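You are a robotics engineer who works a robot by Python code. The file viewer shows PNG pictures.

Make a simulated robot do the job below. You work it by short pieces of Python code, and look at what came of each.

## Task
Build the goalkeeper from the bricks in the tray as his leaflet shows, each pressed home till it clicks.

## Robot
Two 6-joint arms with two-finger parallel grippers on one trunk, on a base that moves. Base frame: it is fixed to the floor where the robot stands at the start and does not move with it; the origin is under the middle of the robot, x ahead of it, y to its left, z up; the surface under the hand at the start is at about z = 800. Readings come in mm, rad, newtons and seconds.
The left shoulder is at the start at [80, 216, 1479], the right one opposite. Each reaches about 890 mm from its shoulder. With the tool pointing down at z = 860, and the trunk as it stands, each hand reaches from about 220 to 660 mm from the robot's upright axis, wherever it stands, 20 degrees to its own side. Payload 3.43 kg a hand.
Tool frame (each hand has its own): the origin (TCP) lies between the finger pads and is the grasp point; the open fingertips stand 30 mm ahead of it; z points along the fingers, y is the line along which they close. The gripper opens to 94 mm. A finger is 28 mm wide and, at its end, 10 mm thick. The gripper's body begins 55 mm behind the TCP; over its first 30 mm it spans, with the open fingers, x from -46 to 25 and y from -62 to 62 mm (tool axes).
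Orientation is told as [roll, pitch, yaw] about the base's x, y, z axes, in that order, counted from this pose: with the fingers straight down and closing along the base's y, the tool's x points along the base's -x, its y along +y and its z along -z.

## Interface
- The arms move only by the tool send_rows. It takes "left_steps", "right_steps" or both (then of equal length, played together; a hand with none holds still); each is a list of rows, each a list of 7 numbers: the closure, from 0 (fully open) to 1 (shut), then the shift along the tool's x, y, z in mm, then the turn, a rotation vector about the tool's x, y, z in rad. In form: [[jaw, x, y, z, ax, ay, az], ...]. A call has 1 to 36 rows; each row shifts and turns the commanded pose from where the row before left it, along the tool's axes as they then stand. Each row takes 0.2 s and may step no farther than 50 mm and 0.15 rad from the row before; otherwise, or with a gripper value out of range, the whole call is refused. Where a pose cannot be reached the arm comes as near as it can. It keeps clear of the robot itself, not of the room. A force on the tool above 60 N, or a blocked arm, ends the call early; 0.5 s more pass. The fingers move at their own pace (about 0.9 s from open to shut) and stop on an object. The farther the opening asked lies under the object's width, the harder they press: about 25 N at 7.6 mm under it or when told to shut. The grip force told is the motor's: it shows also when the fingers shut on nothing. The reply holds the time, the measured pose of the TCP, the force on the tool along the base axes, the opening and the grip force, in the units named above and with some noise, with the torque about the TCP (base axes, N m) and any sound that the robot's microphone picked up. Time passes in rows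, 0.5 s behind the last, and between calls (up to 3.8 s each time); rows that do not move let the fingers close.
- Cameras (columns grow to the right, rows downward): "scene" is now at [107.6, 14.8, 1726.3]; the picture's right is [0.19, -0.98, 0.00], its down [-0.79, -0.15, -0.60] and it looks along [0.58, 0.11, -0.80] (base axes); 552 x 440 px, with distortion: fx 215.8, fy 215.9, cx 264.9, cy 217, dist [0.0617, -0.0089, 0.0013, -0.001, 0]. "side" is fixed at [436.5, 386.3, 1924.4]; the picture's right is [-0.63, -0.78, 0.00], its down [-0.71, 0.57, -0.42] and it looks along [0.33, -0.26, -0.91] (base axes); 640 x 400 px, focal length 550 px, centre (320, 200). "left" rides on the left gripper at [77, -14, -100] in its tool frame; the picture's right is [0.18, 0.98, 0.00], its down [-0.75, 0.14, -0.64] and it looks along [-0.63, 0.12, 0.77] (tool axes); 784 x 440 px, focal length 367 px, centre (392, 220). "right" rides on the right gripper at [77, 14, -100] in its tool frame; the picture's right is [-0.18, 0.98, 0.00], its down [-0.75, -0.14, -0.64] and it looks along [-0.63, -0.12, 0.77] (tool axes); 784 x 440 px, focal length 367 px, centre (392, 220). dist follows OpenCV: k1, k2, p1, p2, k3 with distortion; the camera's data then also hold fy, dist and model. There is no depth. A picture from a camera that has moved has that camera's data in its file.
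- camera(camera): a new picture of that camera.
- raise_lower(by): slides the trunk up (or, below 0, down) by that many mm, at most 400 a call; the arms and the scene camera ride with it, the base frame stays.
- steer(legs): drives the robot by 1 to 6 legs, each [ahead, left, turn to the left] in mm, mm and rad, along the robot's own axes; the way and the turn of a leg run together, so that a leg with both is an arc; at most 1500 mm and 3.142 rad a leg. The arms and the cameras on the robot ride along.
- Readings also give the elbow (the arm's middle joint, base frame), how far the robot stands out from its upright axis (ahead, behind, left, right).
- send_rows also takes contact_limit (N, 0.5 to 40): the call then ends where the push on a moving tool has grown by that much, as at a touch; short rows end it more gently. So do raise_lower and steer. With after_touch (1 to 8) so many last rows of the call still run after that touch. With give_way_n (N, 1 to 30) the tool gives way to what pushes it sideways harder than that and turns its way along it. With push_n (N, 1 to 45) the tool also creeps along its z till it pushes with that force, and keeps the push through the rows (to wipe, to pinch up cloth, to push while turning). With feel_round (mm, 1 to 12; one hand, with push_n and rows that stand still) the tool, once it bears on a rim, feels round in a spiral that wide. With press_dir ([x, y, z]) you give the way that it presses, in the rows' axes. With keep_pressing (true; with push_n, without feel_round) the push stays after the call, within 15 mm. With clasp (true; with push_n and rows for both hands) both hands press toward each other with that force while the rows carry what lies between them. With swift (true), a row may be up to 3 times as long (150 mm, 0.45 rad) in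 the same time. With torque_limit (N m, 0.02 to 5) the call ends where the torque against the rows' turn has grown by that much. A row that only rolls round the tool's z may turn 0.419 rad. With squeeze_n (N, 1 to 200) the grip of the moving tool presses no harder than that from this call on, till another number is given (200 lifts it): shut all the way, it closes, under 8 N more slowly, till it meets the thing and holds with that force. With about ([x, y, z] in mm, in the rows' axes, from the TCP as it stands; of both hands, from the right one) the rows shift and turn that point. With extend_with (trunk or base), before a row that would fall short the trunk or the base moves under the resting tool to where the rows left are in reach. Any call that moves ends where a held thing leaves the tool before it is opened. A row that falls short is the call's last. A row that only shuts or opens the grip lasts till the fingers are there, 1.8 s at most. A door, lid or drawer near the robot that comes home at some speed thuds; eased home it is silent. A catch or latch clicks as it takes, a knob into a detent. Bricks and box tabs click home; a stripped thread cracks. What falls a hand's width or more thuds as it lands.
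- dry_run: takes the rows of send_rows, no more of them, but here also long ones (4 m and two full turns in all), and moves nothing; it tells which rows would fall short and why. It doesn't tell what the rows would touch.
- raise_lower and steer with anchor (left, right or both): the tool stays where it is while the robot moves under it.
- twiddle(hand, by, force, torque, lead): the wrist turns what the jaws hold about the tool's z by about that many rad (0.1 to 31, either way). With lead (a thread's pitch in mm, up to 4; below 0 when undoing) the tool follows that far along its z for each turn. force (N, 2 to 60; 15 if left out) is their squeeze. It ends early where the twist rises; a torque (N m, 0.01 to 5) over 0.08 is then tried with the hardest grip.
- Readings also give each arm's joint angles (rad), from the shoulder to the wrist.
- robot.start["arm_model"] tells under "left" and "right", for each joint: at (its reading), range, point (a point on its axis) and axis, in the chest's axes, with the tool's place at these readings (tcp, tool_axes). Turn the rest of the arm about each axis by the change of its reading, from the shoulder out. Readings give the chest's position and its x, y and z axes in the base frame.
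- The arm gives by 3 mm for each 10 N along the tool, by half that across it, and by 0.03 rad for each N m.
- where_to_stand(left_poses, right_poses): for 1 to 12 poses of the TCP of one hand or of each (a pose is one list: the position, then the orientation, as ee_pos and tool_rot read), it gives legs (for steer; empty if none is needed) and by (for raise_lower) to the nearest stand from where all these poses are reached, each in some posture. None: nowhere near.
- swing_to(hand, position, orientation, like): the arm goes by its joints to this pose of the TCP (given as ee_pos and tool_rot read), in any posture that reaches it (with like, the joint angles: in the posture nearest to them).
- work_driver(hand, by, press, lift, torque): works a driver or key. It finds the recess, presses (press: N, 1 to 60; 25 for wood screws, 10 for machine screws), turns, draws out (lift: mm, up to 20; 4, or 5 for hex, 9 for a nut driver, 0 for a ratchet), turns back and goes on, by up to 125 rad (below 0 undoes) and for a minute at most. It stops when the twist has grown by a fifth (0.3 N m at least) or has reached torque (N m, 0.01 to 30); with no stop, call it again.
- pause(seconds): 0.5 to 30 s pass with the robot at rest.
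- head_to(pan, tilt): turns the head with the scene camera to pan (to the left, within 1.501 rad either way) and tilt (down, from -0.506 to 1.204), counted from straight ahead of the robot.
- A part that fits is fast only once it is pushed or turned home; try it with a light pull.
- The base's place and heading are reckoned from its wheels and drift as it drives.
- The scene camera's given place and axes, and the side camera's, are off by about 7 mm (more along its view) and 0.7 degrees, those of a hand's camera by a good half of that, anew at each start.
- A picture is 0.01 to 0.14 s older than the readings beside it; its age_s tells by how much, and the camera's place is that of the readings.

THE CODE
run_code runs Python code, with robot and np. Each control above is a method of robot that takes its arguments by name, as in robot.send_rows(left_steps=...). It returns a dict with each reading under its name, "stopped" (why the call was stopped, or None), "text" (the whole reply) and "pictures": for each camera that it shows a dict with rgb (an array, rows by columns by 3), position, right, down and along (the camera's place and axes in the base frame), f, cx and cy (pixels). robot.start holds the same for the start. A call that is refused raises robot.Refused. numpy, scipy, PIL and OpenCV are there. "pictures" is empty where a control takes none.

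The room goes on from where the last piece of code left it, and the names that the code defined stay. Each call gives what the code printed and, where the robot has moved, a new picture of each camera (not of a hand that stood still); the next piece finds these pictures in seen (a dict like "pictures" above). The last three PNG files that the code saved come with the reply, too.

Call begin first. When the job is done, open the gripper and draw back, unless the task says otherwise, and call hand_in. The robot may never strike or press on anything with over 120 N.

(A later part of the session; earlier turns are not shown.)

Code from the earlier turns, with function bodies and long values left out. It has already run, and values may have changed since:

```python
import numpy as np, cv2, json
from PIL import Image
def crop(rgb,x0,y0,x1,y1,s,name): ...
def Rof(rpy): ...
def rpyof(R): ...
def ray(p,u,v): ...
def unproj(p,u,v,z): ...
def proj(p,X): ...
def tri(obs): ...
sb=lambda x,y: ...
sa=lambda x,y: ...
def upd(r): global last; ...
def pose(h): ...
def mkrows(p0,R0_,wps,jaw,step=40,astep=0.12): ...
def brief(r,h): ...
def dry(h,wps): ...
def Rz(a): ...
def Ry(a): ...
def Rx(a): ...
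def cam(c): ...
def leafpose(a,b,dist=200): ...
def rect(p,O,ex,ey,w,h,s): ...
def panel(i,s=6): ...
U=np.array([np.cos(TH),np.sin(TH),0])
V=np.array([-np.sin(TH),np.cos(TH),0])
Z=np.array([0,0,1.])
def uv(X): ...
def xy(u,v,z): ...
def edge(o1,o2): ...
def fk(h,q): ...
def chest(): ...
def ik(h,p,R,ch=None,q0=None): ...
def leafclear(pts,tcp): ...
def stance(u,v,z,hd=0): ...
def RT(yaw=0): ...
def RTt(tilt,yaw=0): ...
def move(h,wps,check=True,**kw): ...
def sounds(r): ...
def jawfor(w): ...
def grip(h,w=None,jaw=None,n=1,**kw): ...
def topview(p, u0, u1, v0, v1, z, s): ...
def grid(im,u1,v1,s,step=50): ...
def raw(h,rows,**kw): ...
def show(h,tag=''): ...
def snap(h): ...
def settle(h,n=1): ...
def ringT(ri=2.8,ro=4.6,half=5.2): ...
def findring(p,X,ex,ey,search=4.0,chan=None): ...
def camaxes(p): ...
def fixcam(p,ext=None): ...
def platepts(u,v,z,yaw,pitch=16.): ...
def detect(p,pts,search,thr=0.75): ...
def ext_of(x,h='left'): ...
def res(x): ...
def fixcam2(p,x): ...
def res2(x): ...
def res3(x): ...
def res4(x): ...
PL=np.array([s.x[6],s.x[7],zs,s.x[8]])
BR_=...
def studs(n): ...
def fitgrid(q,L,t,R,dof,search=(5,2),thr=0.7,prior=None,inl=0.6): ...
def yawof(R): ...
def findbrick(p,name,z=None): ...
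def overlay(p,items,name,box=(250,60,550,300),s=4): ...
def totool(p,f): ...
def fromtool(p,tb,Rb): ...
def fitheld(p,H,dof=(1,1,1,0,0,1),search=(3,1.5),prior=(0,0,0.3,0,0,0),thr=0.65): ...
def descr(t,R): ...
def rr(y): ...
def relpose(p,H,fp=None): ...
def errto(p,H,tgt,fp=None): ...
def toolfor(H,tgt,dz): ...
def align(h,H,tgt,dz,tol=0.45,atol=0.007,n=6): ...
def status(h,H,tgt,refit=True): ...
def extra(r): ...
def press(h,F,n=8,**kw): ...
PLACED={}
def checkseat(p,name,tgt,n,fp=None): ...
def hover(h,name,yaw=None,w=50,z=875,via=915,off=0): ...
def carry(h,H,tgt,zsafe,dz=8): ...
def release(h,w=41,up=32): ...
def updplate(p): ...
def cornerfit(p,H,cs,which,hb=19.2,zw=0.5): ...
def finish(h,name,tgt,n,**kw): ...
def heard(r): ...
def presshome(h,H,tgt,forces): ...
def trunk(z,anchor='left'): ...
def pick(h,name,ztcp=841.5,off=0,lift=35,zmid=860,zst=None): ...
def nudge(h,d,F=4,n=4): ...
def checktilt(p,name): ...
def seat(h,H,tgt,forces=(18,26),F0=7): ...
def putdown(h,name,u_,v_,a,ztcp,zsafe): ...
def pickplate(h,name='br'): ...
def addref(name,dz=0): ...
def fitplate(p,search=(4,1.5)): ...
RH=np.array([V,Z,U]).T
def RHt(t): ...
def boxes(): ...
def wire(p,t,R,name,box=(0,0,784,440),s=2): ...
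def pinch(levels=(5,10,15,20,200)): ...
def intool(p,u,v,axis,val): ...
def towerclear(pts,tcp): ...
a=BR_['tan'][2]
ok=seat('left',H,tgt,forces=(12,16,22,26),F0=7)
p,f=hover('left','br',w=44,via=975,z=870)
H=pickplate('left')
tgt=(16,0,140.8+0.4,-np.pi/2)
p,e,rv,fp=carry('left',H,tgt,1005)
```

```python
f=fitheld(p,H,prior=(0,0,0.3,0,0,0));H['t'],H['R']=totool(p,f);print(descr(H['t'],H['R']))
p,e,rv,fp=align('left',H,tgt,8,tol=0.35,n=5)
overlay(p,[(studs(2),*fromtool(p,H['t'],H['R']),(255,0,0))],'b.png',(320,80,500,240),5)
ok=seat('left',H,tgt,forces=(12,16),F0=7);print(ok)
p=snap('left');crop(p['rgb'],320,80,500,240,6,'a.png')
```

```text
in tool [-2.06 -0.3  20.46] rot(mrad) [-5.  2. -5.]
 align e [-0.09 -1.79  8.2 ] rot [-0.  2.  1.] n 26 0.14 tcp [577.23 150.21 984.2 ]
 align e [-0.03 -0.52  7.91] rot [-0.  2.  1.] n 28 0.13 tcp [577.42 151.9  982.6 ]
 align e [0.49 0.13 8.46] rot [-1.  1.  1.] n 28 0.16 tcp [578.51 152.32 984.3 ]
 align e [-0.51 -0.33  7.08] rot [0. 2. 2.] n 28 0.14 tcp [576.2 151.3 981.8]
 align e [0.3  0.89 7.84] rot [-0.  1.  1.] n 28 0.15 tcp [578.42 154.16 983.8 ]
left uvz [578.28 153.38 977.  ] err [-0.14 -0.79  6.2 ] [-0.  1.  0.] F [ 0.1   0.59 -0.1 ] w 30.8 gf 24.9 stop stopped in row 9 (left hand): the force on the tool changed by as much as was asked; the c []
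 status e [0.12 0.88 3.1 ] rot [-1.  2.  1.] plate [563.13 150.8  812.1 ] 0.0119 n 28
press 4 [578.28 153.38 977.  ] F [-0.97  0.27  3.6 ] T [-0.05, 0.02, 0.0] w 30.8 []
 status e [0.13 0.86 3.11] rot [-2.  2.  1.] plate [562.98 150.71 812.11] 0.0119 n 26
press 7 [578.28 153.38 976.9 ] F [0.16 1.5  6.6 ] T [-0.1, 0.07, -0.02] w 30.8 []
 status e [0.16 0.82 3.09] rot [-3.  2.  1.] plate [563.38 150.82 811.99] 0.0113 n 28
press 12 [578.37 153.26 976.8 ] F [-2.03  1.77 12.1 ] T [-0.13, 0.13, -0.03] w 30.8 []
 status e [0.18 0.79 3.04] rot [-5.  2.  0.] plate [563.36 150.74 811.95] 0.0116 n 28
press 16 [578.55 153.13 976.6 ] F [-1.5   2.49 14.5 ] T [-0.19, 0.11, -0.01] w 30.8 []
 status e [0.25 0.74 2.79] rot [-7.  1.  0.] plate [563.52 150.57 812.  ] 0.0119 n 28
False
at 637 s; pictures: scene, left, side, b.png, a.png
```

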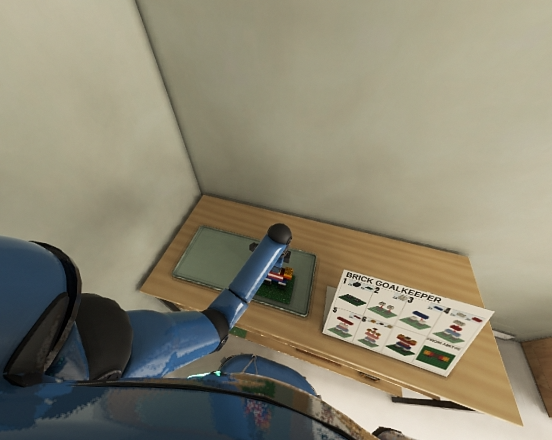

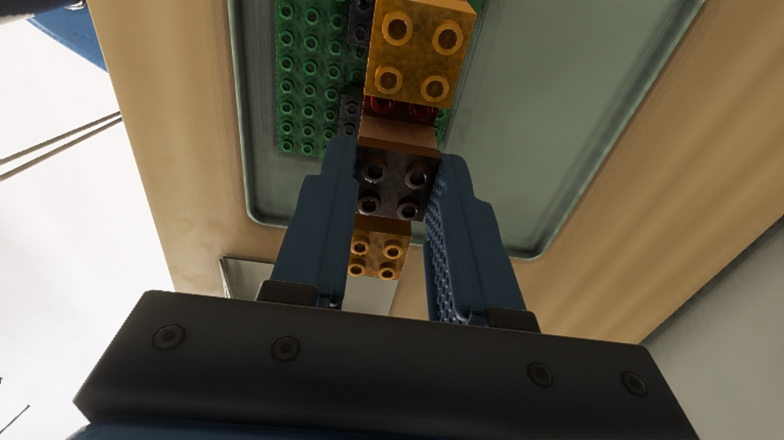

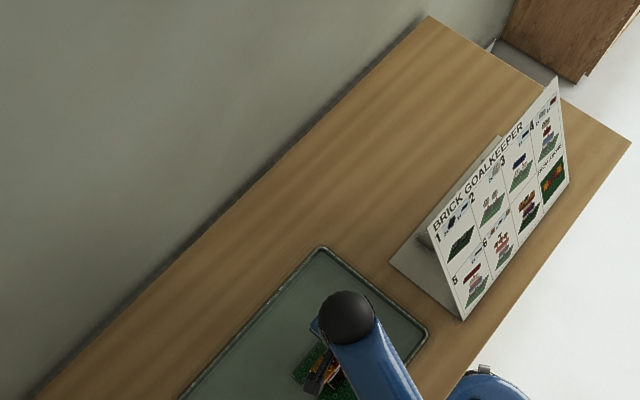

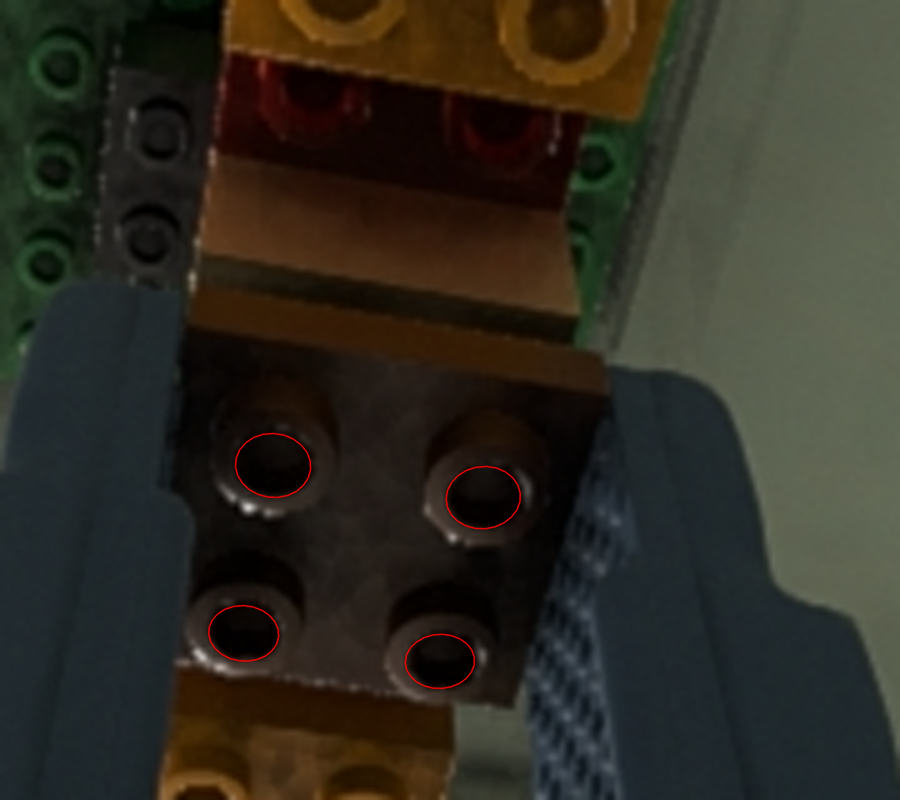

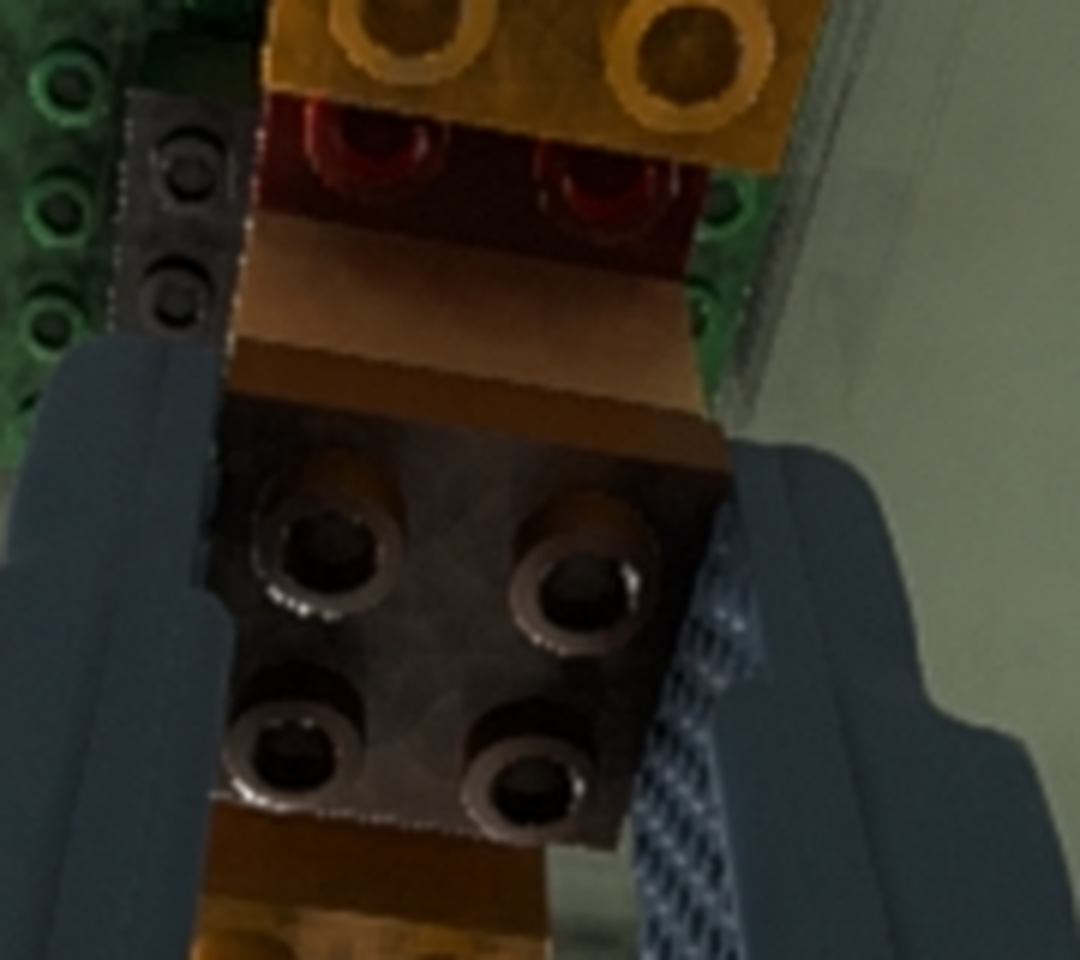

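```python
r=press('left',3,n=6);p,fp,e=status('left',H,tgt,False);e0=e.copy()
for k in range(3):
    r=nudge('left',xy(-e[0]*0.8,-1.2 if k==0 else -0.7,0),F=3);p,fp,e=status('left',H,tgt,False)
    if e[2]<e0[2]-0.6: break
r=press('left',7,n=6);p,fp,e=status('left',H,tgt)
crop(p['rgb'],320,80,500,240,6,'a.png')
```

```text
press 3 [578.53 153.03 976.7 ] F [-0.13  0.43  2.7 ] T [0.0, 0.04, -0.05] w 30.8 []
 status e [0.29 0.64 2.89] rot [-1.  1.  1.] plate [563.37 150.41 812.  ] 0.0131 n 28
nudge [-0.23 -1.2   0.  ] [577.83 151.93 977.4 ] F [-0.1   0.02  2.4 ] []
 status e [-0.   -0.36  2.89] rot [-1.  1.  2.] plate [563.07 150.29 812.69] 0.0122 n 28
nudge [ 0.  -0.7  0. ] [577.83 151.93 977.4 ] F [0.1  0.59 3.4 ] []
 status e [-0.01 -0.39  2.88] rot [-1.  1.  2.] plate [563.08 150.34 812.7 ] 0.0122 n 28
nudge [ 0.01 -0.7   0.  ] [579.08 151.51 976.8 ] F [-0.66  0.32  3.1 ] []
 status e [ 0.04 -1.32  1.94] rot [0. 1. 1.] plate [564.25 150.7  813.05] 0.013 n 27
press 7 [579.08 151.51 976.4 ] F [-0.19  1.25  6.2 ] T [0.03, 0.06, -0.03] w 30.8 []
 status e [ 0.02 -1.3   1.57] rot [ 0. -0.  1.] plate [564.07 150.68 813.03] 0.0131 n 27
  held in tool [-1.75 -0.31 20.06] rot(mrad) [-5.  2. -3.] 4 0.15 -> e [ 0.01 -0.99  1.98]
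at 644 s; pictures: scene, side, a.png
```

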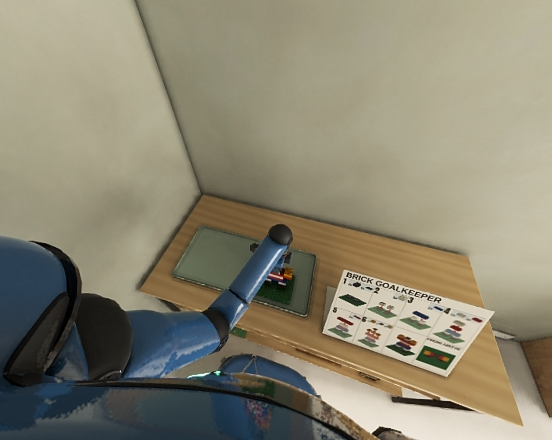

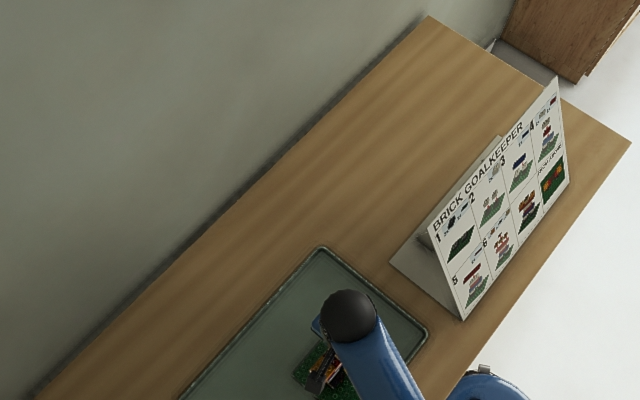

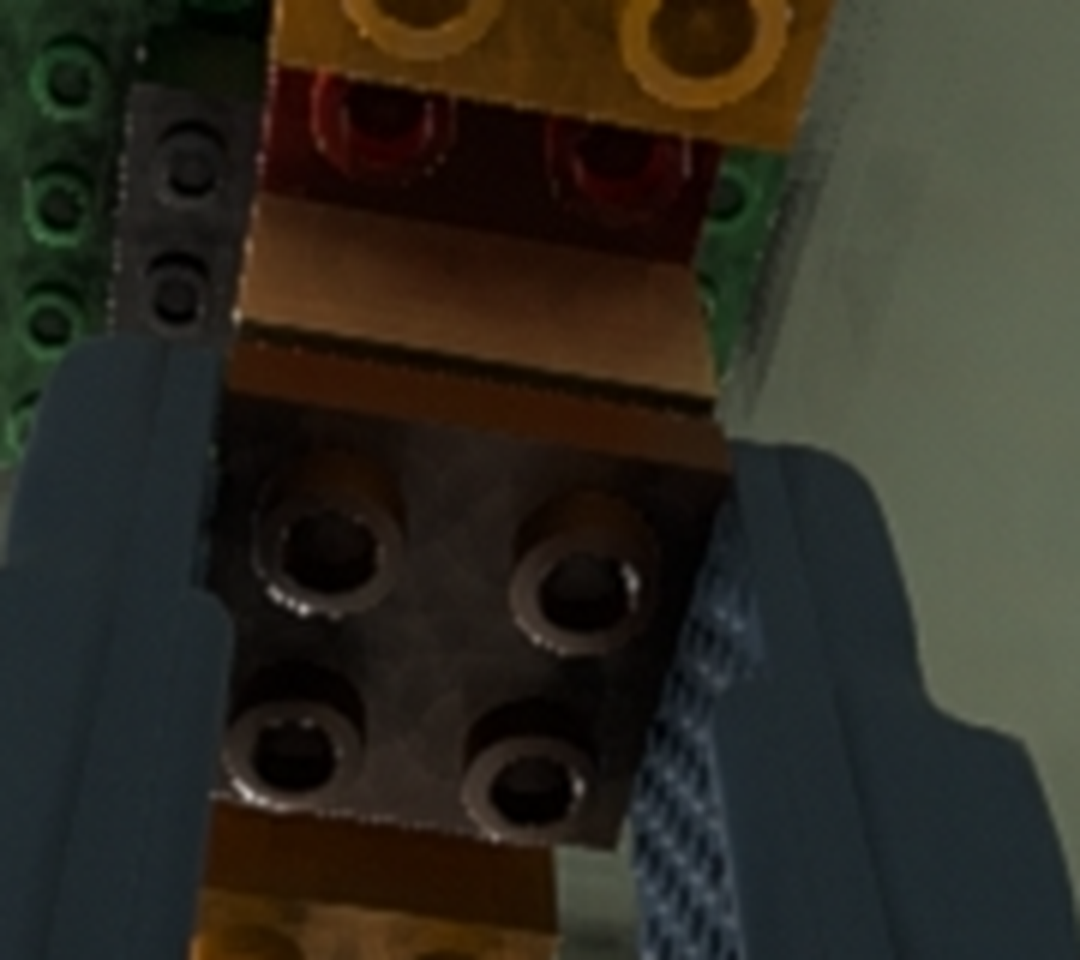

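```python
H['t']=H['t']+np.array([1.1,0,-1.5])
ok=presshome('left',H,tgt,(12,16,21,26));print(ok)
if ok:
    r=press('left',20,n=6)
    p=finish('left','br',(16,0,140.8,-np.pi/2),2,up=28)
    fp=fitplate(p)
    for k in ('o1','o2'): checkseat(p,k,*PLACED[k],fp)
```

```text
press 12 [579.13 150.59 974.1 ] F [-0.93  1.07 12.4 ] T [0.04, 0.0, -0.02] w 30.8 []
 status e [ 0.02 -0.15  1.15] rot [ 0. -2.  1.] plate [564.01 150.33 812.66] 0.0131 n 28
press 16 [579.11 150.49 973.8 ] F [-1.97  1.55 16.6 ] T [0.05, 0.07, -0.04] w 30.8 []
 status e [ 0.03 -0.16  0.94] rot [ 0. -3.  1.] plate [564.14 149.96 812.56] 0.0109 n 27
press 21 [579.29 150.36 973.6 ] F [-3.64  2.45 20.8 ] T [0.1, 0.15, -0.02] w 30.8 []
 status e [ 0.03 -0.18  0.7 ] rot [ 0. -5.  1.] plate [564.11 150.01 812.62] 0.0107 n 27
press 26 [578.67 151.48 974.3 ] F [-3.37  4.03 25.7 ] T [-0.01, 0.16, 0.03] w 31.2 ['heard: click']
 status e [ 0.03 -0.15  0.18] rot [-3. -5.  2.] plate [563.8  151.06 813.82] 0.0096 n 28
True
press 20 [578.77 151.47 974.3 ] F [-1.83  2.34 20.5 ] T [-0.04, 0.12, 0.02] w 31.2 []
press 2 [578.67 151.48 974.4 ] F [0.54 0.21 2.1 ] T [0.01, -0.06, 0.02] w 31.2 []
 open 41.1 [577.75 150.83 970.9 ] [-0.41 -0.03 -0.4 ] []
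left uvz [ 578.62  151.19 1001.3 ] err [0.87 0.36 2.4 ] [-2. -2.  0.] F [0.63 0.1  0.  ] w 41.1 gf 0.0 stop None []
[]
 seat br [-0.08 -0.01  0.76] yaw -1 n 4 0.1 plate [564.05 150.77 813.21] 0.0112
 seat o1 [-0.01  0.47  0.89] yaw 1 n 4 0.04 plate [564.05 150.77 813.21] 0.0112
 seat o2 [-0.12  0.16  1.18] yaw 2 n 3 0.04 plate [564.05 150.77 813.21] 0.0112
at 656 s; pictures: scene, left, side
```

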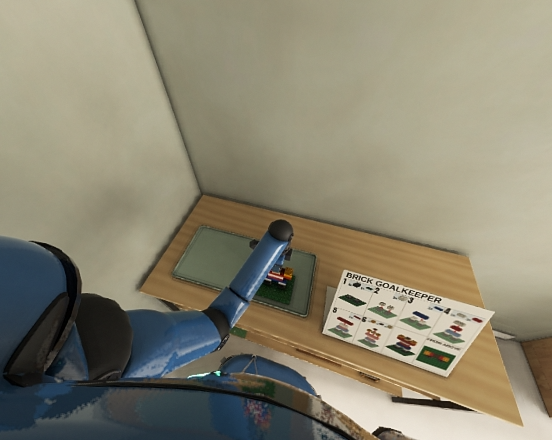

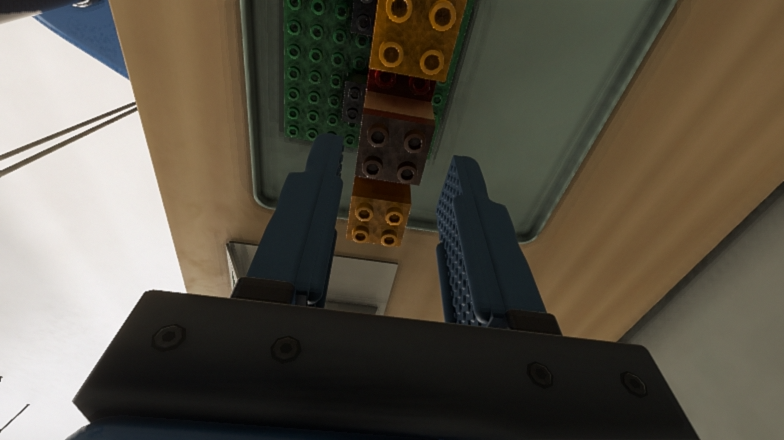

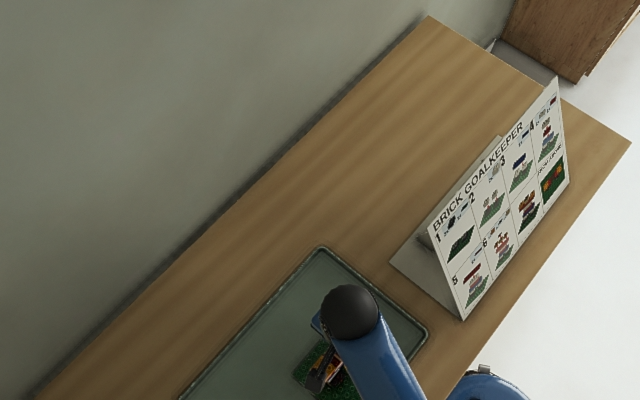

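```python
move('left',[(xy(578,152,1012),RHt(0))],step=10,quiet=True)
move('left',[(xy(550,160,1018),RHt(0.3)),(xy(505,190,1003),RHt(0.8)),(xy(500,190,955),RHt(1.3)),(xy(505,175,935),RH)],step=15,astep=0.07,jaw=0);settle('left')
I1=snap('left')
move('left',[(xy(505,175,885),RH)],step=10);settle('left')
I2=snap('left')
move('left',[(xy(505,125,885),RH)],step=10);settle('left')
I3=snap('left')
def front(p): return rect(fixcam(p),xy(PL[0]+0.2,PL[1]+90,965),-V,-Z,180,165,6)
Image.fromarray(front(I1)).save('a.png');Image.fromarray(front(I2)).save('b.png');Image.fromarray(front(I3)).save('c.png')
```

```text
left uvz [503.43 175.97 934.2 ] err [-1.57  0.97 -0.8 ] [-2.  1. -5.] F [-0.1   0.02 -0.4 ] w 94.0 gf 0.1 stop None []
left uvz [506.94 174.55 885.7 ] err [ 1.94 -0.45  0.7 ] [-2.  1. -5.] F [ 0.39 -0.07 -0.4 ] w 94.0 gf 0.0 stop None []
left uvz [504.27 125.9  885.7 ] err [-0.73  0.9   0.7 ] [7. 5. 6.] F [ 0.4   0.54 -1.3 ] w 94.0 gf 0.0 stop None []
at 666 s; pictures: scene, left, side, a.png, b.png, c.png
```

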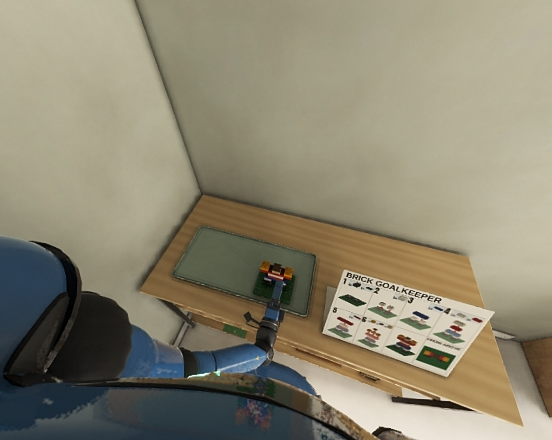

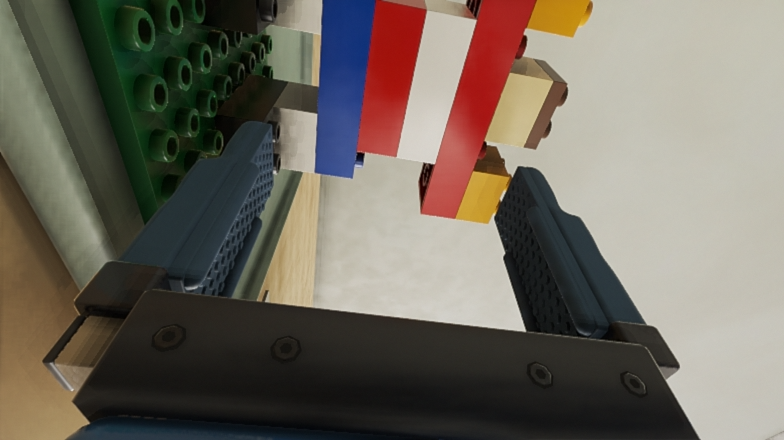

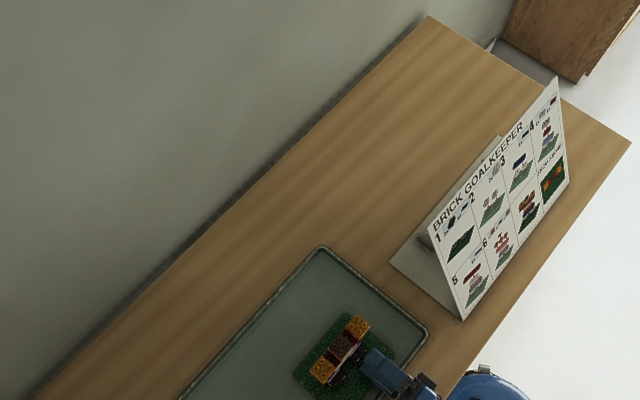

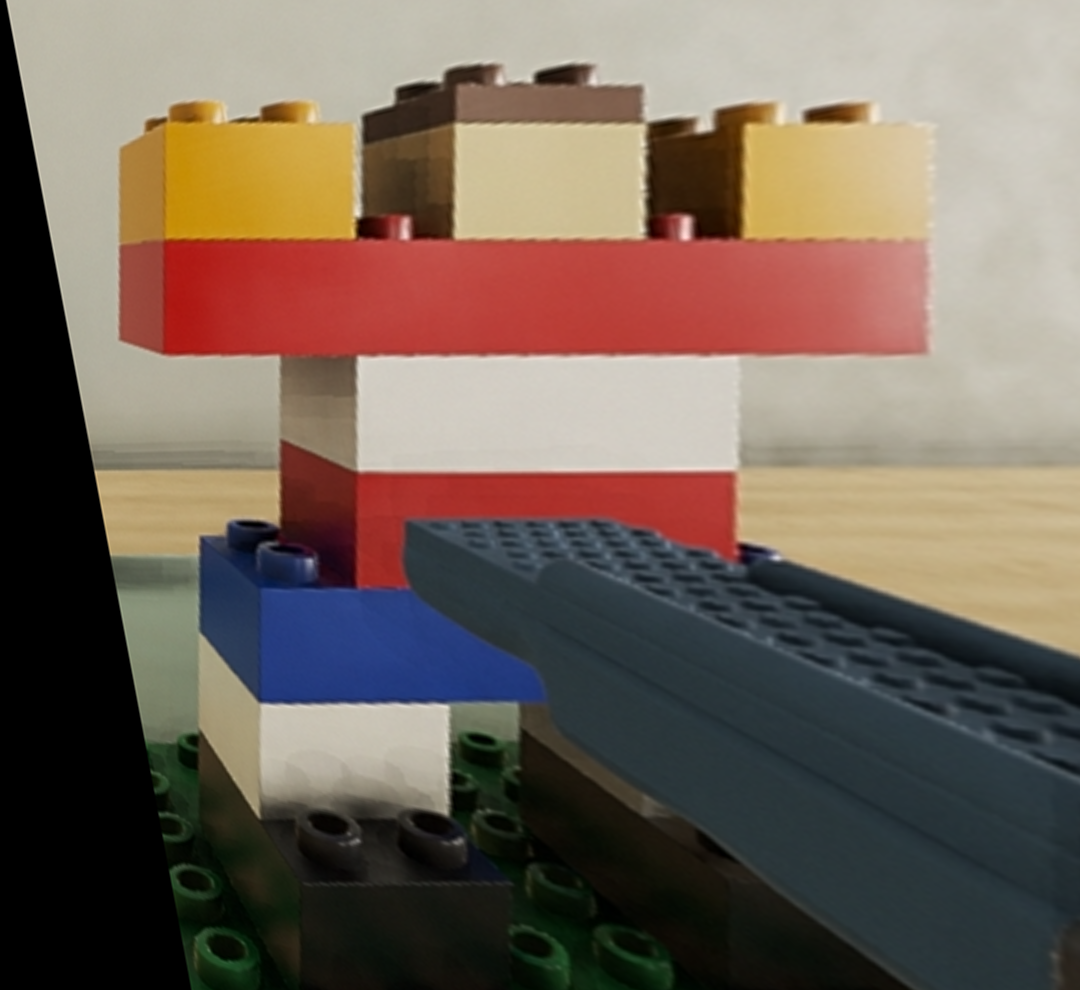

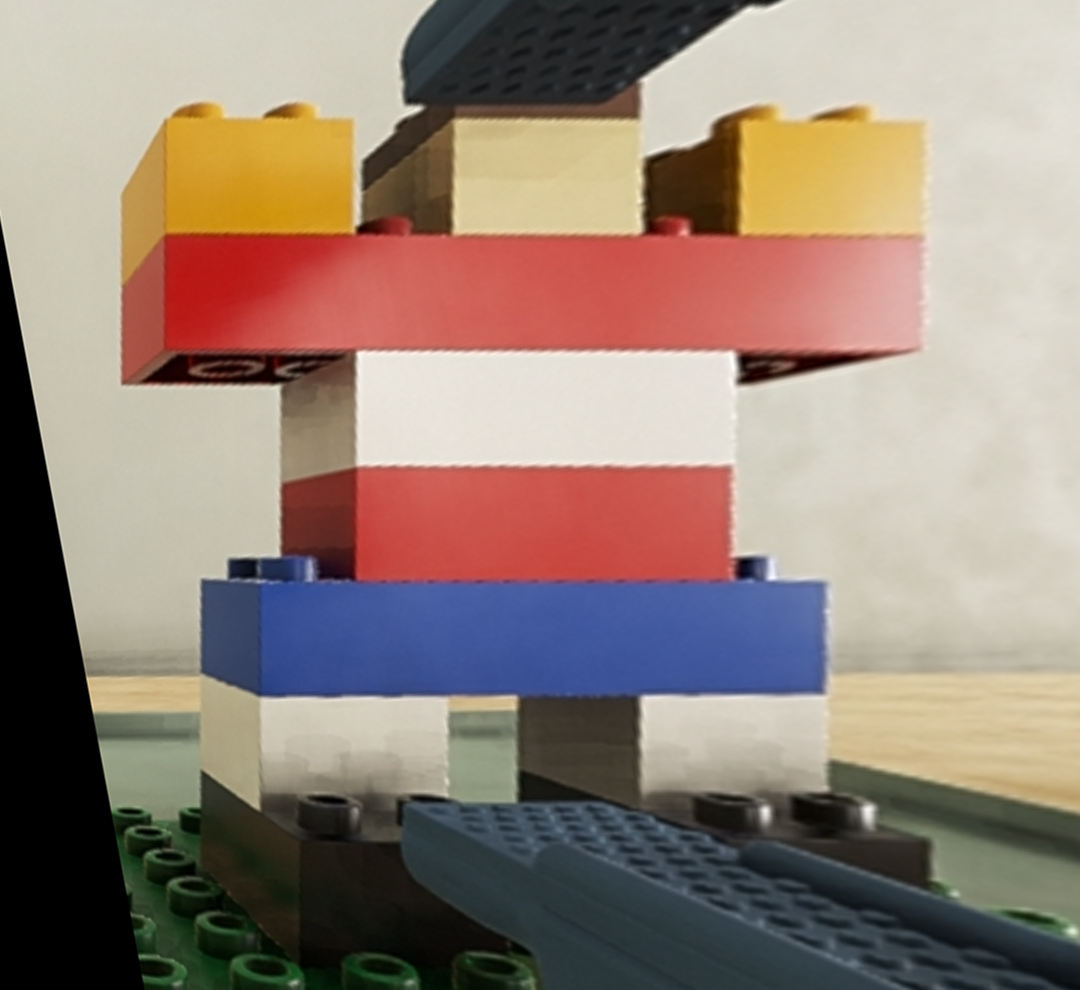

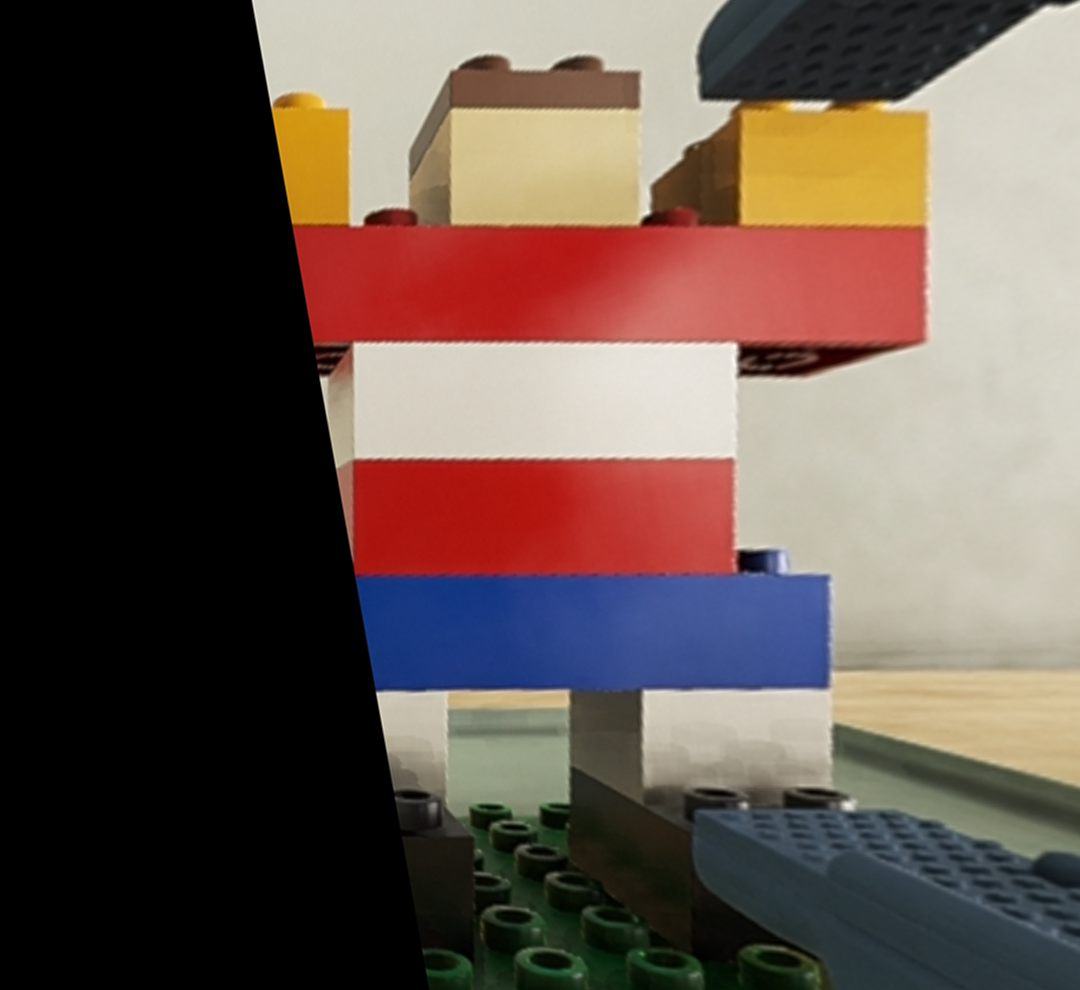

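```python
move('left',[(xy(500,125,935),RH),(xy(500,200,940),RH),(xy(495,240,960),RHt(1.2)),(xy(490,280,965),RHt(0.7)),(xy(490,290,940),RHt(0.2)),(xy(475,290,915),RHt(0))],step=15,astep=0.07,jaw=jawfor(26))
trunk(1430,anchor='left')
move('left',[(xy(471,290,858),RHt(0))],step=15);settle('left')
p=snap('left')
Image.fromarray(grid(topview(fixcam(p),420,540,200,380,814,6),540,380,6,10)).save('a.png')
```

```text
left uvz [476.08 289.12 912.9 ] err [ 1.08 -0.88 -2.1 ] [-4. -3.  1.] F [-0.44 -0.23  0.4 ] w 26.4 gf 0.1 stop None []
trunk None [ 101.76   74.46 1434.6 ] [475.22 288.87 913.9 ]
left uvz [472.63 289.72 857.6 ] err [ 1.63 -0.28 -0.4 ] [4. 6. 2.] F [-0.24  0.95  0.5 ] w 26.4 gf 0.0 stop None []
at 677 s; pictures: scene, right, left, side, a.png
```

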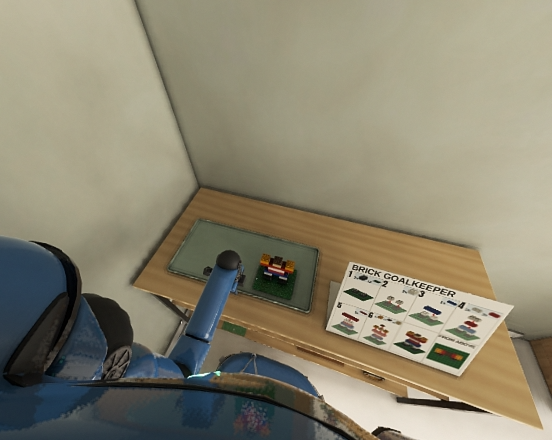

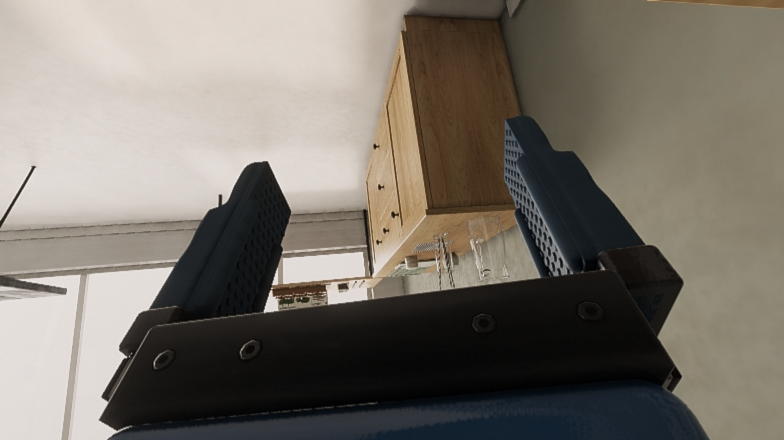

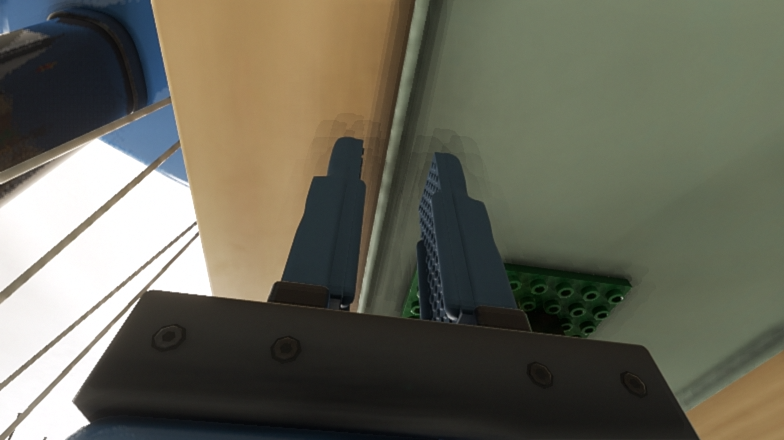

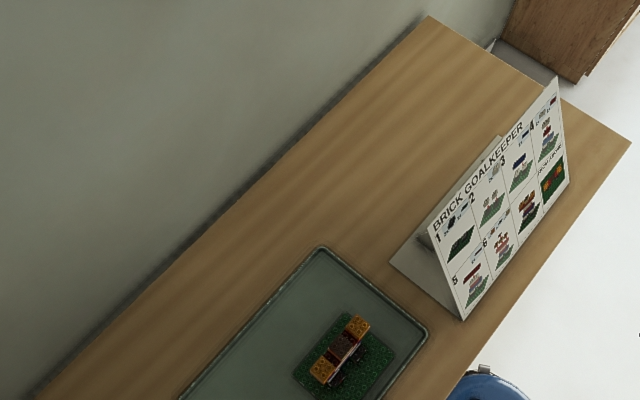

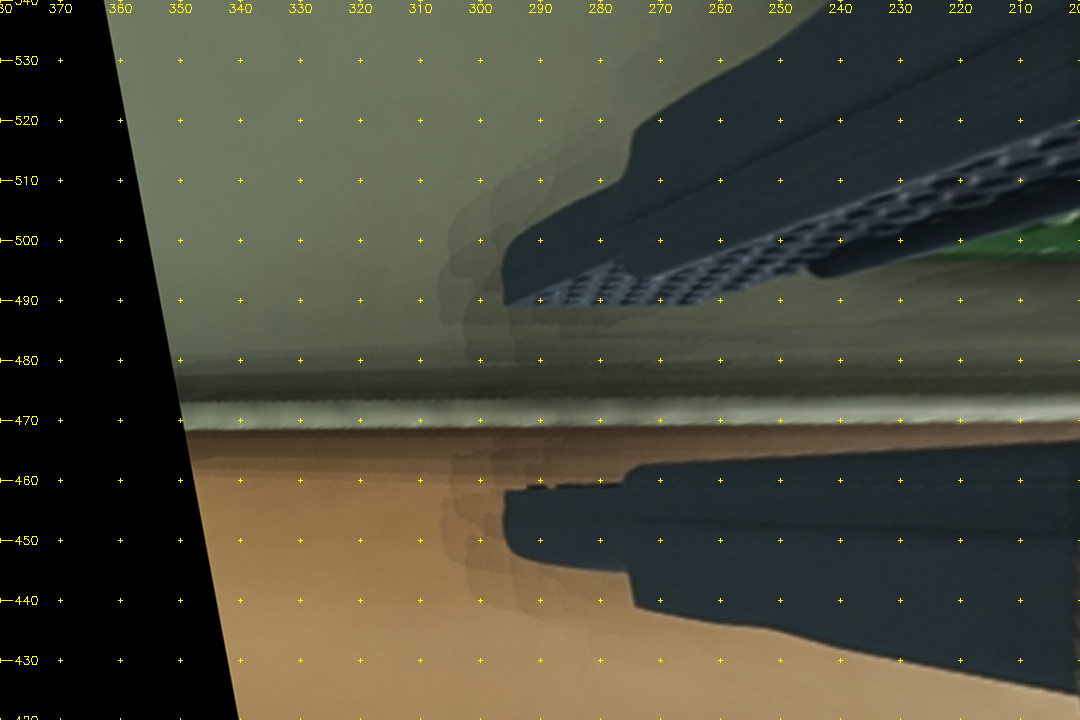

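```python
Rm=RT(-np.pi/2+0.005)
r=move('left',[(xy(471.5,290,835.5),Rm)],step=3,contact_limit=4)
grip('left',jaw=1,squeeze_n=200)
r=move('left',[(xy(570,290,835.3),Rm)],step=3.5,contact_limit=16);print(r['left_torque'])
Image.fromarray(grid(topview(cam('side'),480,1020,-350,550,812,1.3),1020,550,1.3)).save('a.png')
```

```text
left uvz [471.62 291.51 835.6 ] err [0.12 1.51 0.1 ] [-1. -2. -5.] F [ 0.53  0.11 -0.7 ] w 26.4 gf 0.1 stop None []
left w 4.2 gf 24.5 F [ 1.1   0.52 -0.3 ] None []
left uvz [565.2  288.74 836.  ] err [-4.8  -1.26  0.7 ] [-1.  9. -7.] F [-8.13  1.09  2.7 ] w 3.7 gf 25.5 stop None []
[-0.15, 0.05, -0.1]
at 686 s; pictures: scene, left, side, a.png
```

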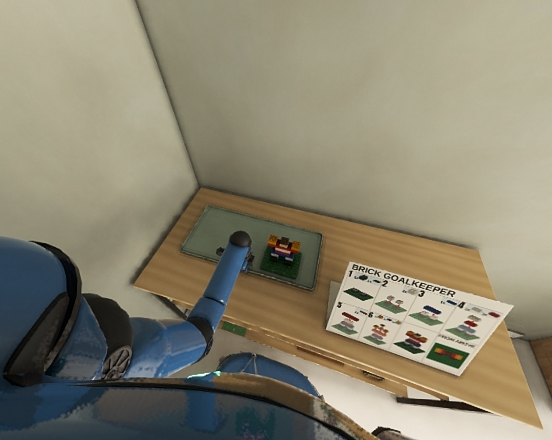

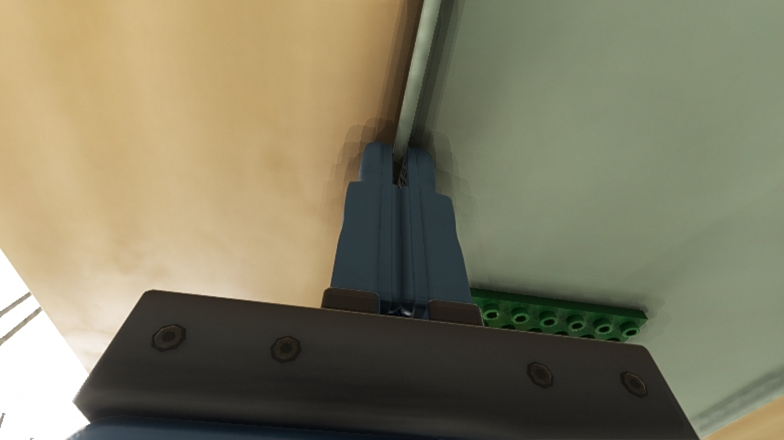

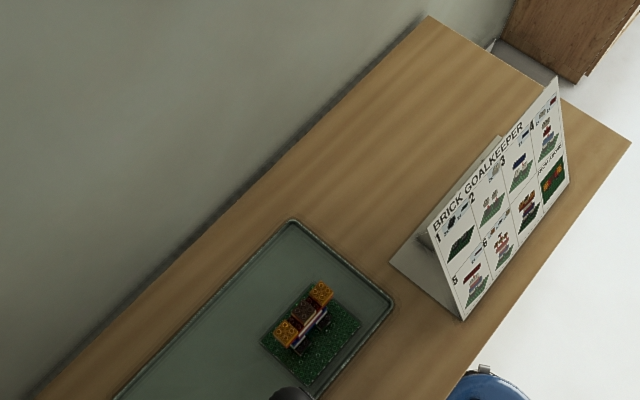

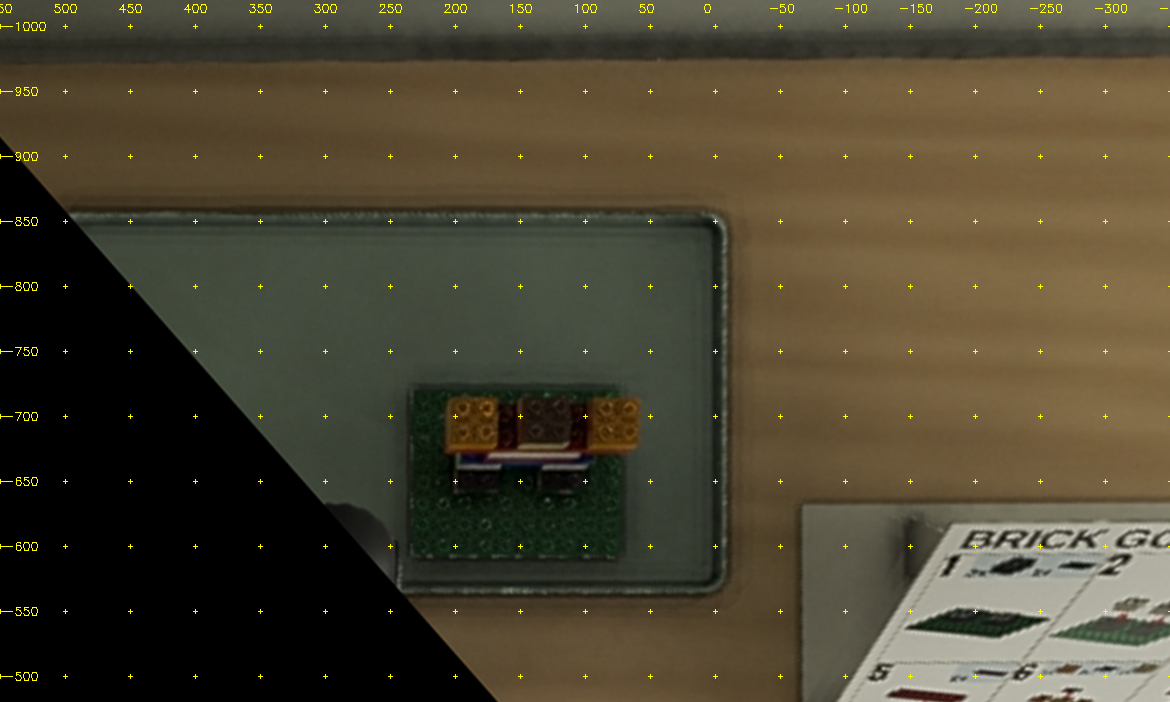

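```python
r=move('left',[(xy(667,289,835.6),Rm)],step=3.5,contact_limit=14);print(r['left_torque'])
pp,RR=pose('left');move('left',[(pp-U*3.5,RR)],step=2)
grip('left',w=26)
pp,RR=pose('left');move('left',[(pp+Z*40,RR)],step=12)
move('left',[(xy(660,400,930),RT(-0.9)),(xy(690,500,1000),RT(-0.3))],step=25)
trunk(1330,anchor=None)
move('left',[(xy(735,606,960),RT(0))],step=20)
trunk(1230,anchor=None)
settle('left');p=snap('left');show('left')
Image.fromarray(grid(topview(fixcam(p),680,860,540,660,814,5),860,660,5,10)).save('b.png')
Image.fromarray(grid(topview(cam('side'),580,1020,-350,550,812,1.3),1020,550,1.3)).save('a.png')
```

```text
left uvz [667.8  288.88 835.1 ] err [ 0.8  -0.12 -0.5 ] [-1. -3. -2.] F [-4.62  0.29  0.7 ] w 4.0 gf 24.9 stop None []
[-0.44, 0.11, -0.22]
left uvz [668.56 289.16 833.8 ] err [ 4.26  0.28 -1.3 ] [-3. -6.  1.] F [ 1.48  0.96 -0.5 ] w 4.0 gf 24.9 stop None []
left w 25.7 gf 0.0 F [-0.32  1.07  0.4 ] None []
left uvz [666.35 288.73 876.1 ] err [-1.04 -0.13 -0.2 ] [ 2. -2.  0.] F [-0.32 -0.66 -0.6 ] w 25.7 gf 0.0 stop None []
left uvz [ 691.42  500.34 1000.4 ] err [1.42 0.34 0.4 ] [-2.  1.  5.] F [0.66 0.29 0.6 ] w 25.7 gf 0.0 stop None []
trunk None [ 101.54   75.51 1325.7 ] [692.16 501.12 896.3 ]
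left uvz [733.22 604.97 959.6 ] err [-1.78 -1.03 -0.4 ] [-0.  5.  4.] F [-0.1   0.63  0.4 ] w 25.7 gf 0.1 stop None []
trunk None [ 100.19   74.73 1231.1 ] [734.27 603.98 864.1 ]
 [733.59 603.59 864.3 ] [2. 4. 2.] [ 0.23  0.16 -0.1 ] [ 100.6   74.9 1231.1]
at 704 s; pictures: scene, right, left, side, b.png, a.png
```

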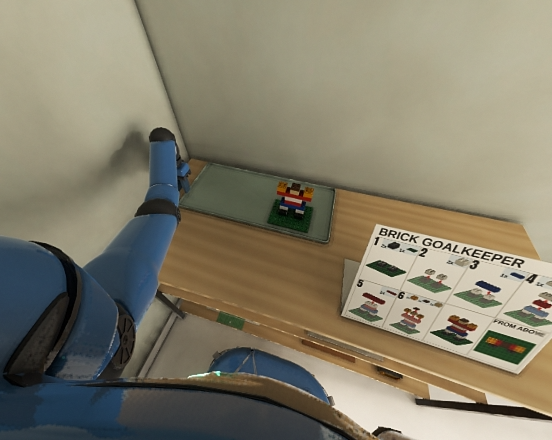

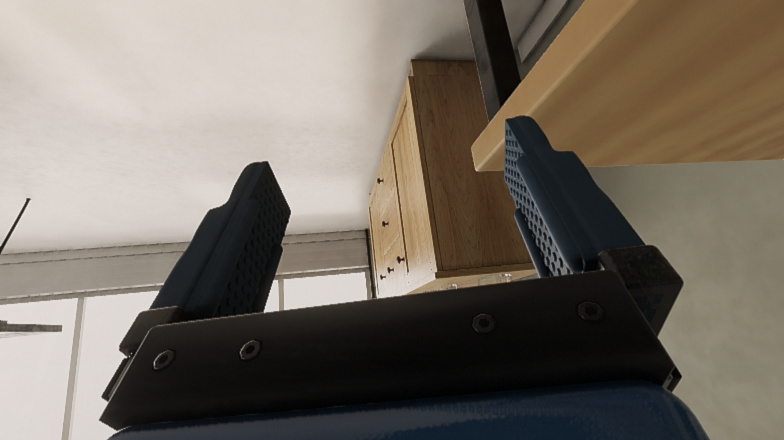

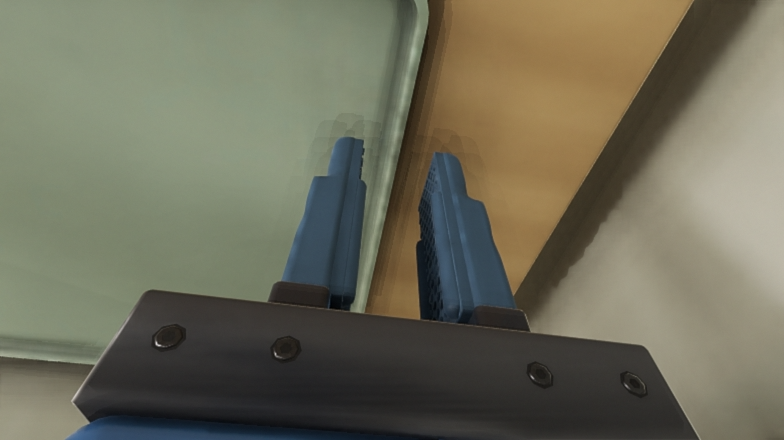

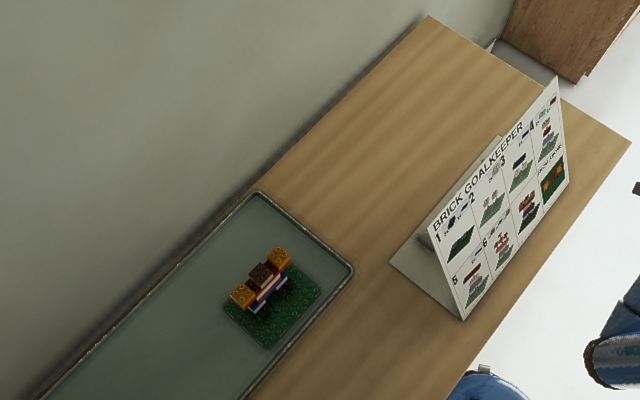

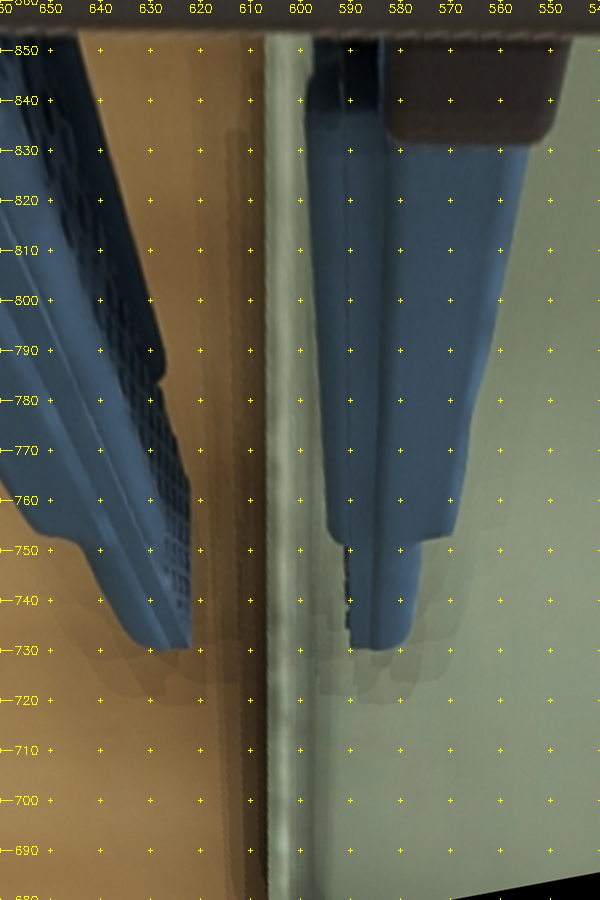

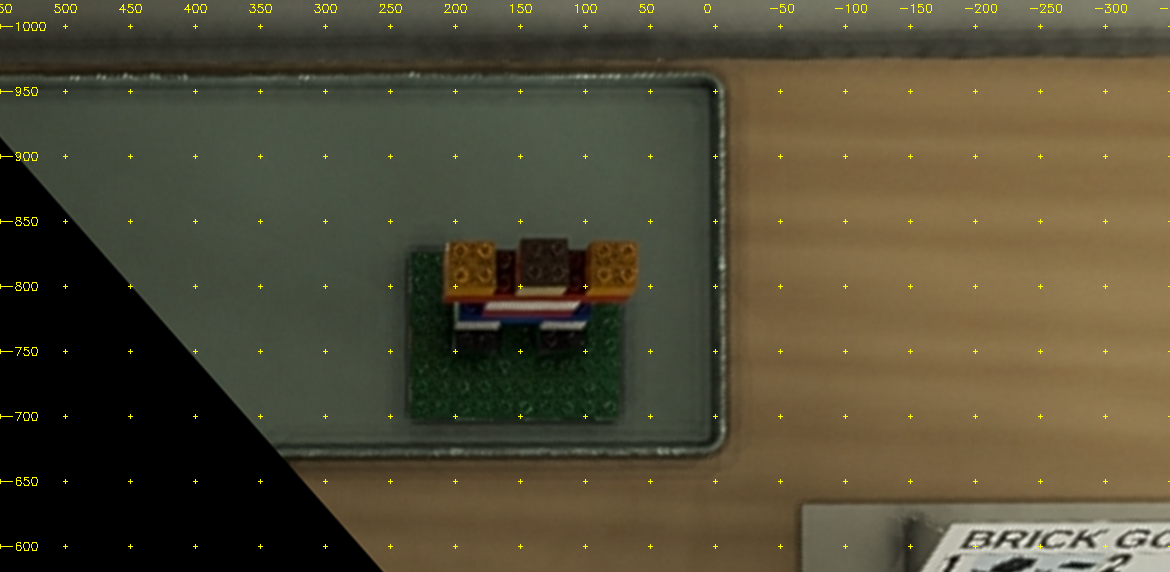

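```python
r=move('left',[(xy(742,604.5,835.5),RT())],step=3,contact_limit=4)
grip('left',jaw=1)
r=move('left',[(xy(741,535,835.5),RT())],step=3.5,contact_limit=16);print(r['left_torque'])
Image.fromarray(grid(topview(cam('side'),580,1020,-350,550,812,1.3),1020,550,1.3)).save('a.png')
```

```text
left uvz [743.   604.61 835.2 ] err [ 1.    0.11 -0.3 ] [2. 5. 2.] F [ 0.36  0.34 -0.1 ] w 25.7 gf 0.1 stop None []
left w 3.8 gf 24.5 F [-0.74  0.43 -1.  ] None []
left uvz [740.56 537.76 834.5 ] err [-0.44  2.76 -1.  ] [ 3. -1. 12.] F [0.78 5.14 0.2 ] w 4.1 gf 25.4 stop None []
[0.01, 0.14, 0.34]
at 712 s; pictures: scene, left, side, a.png
```

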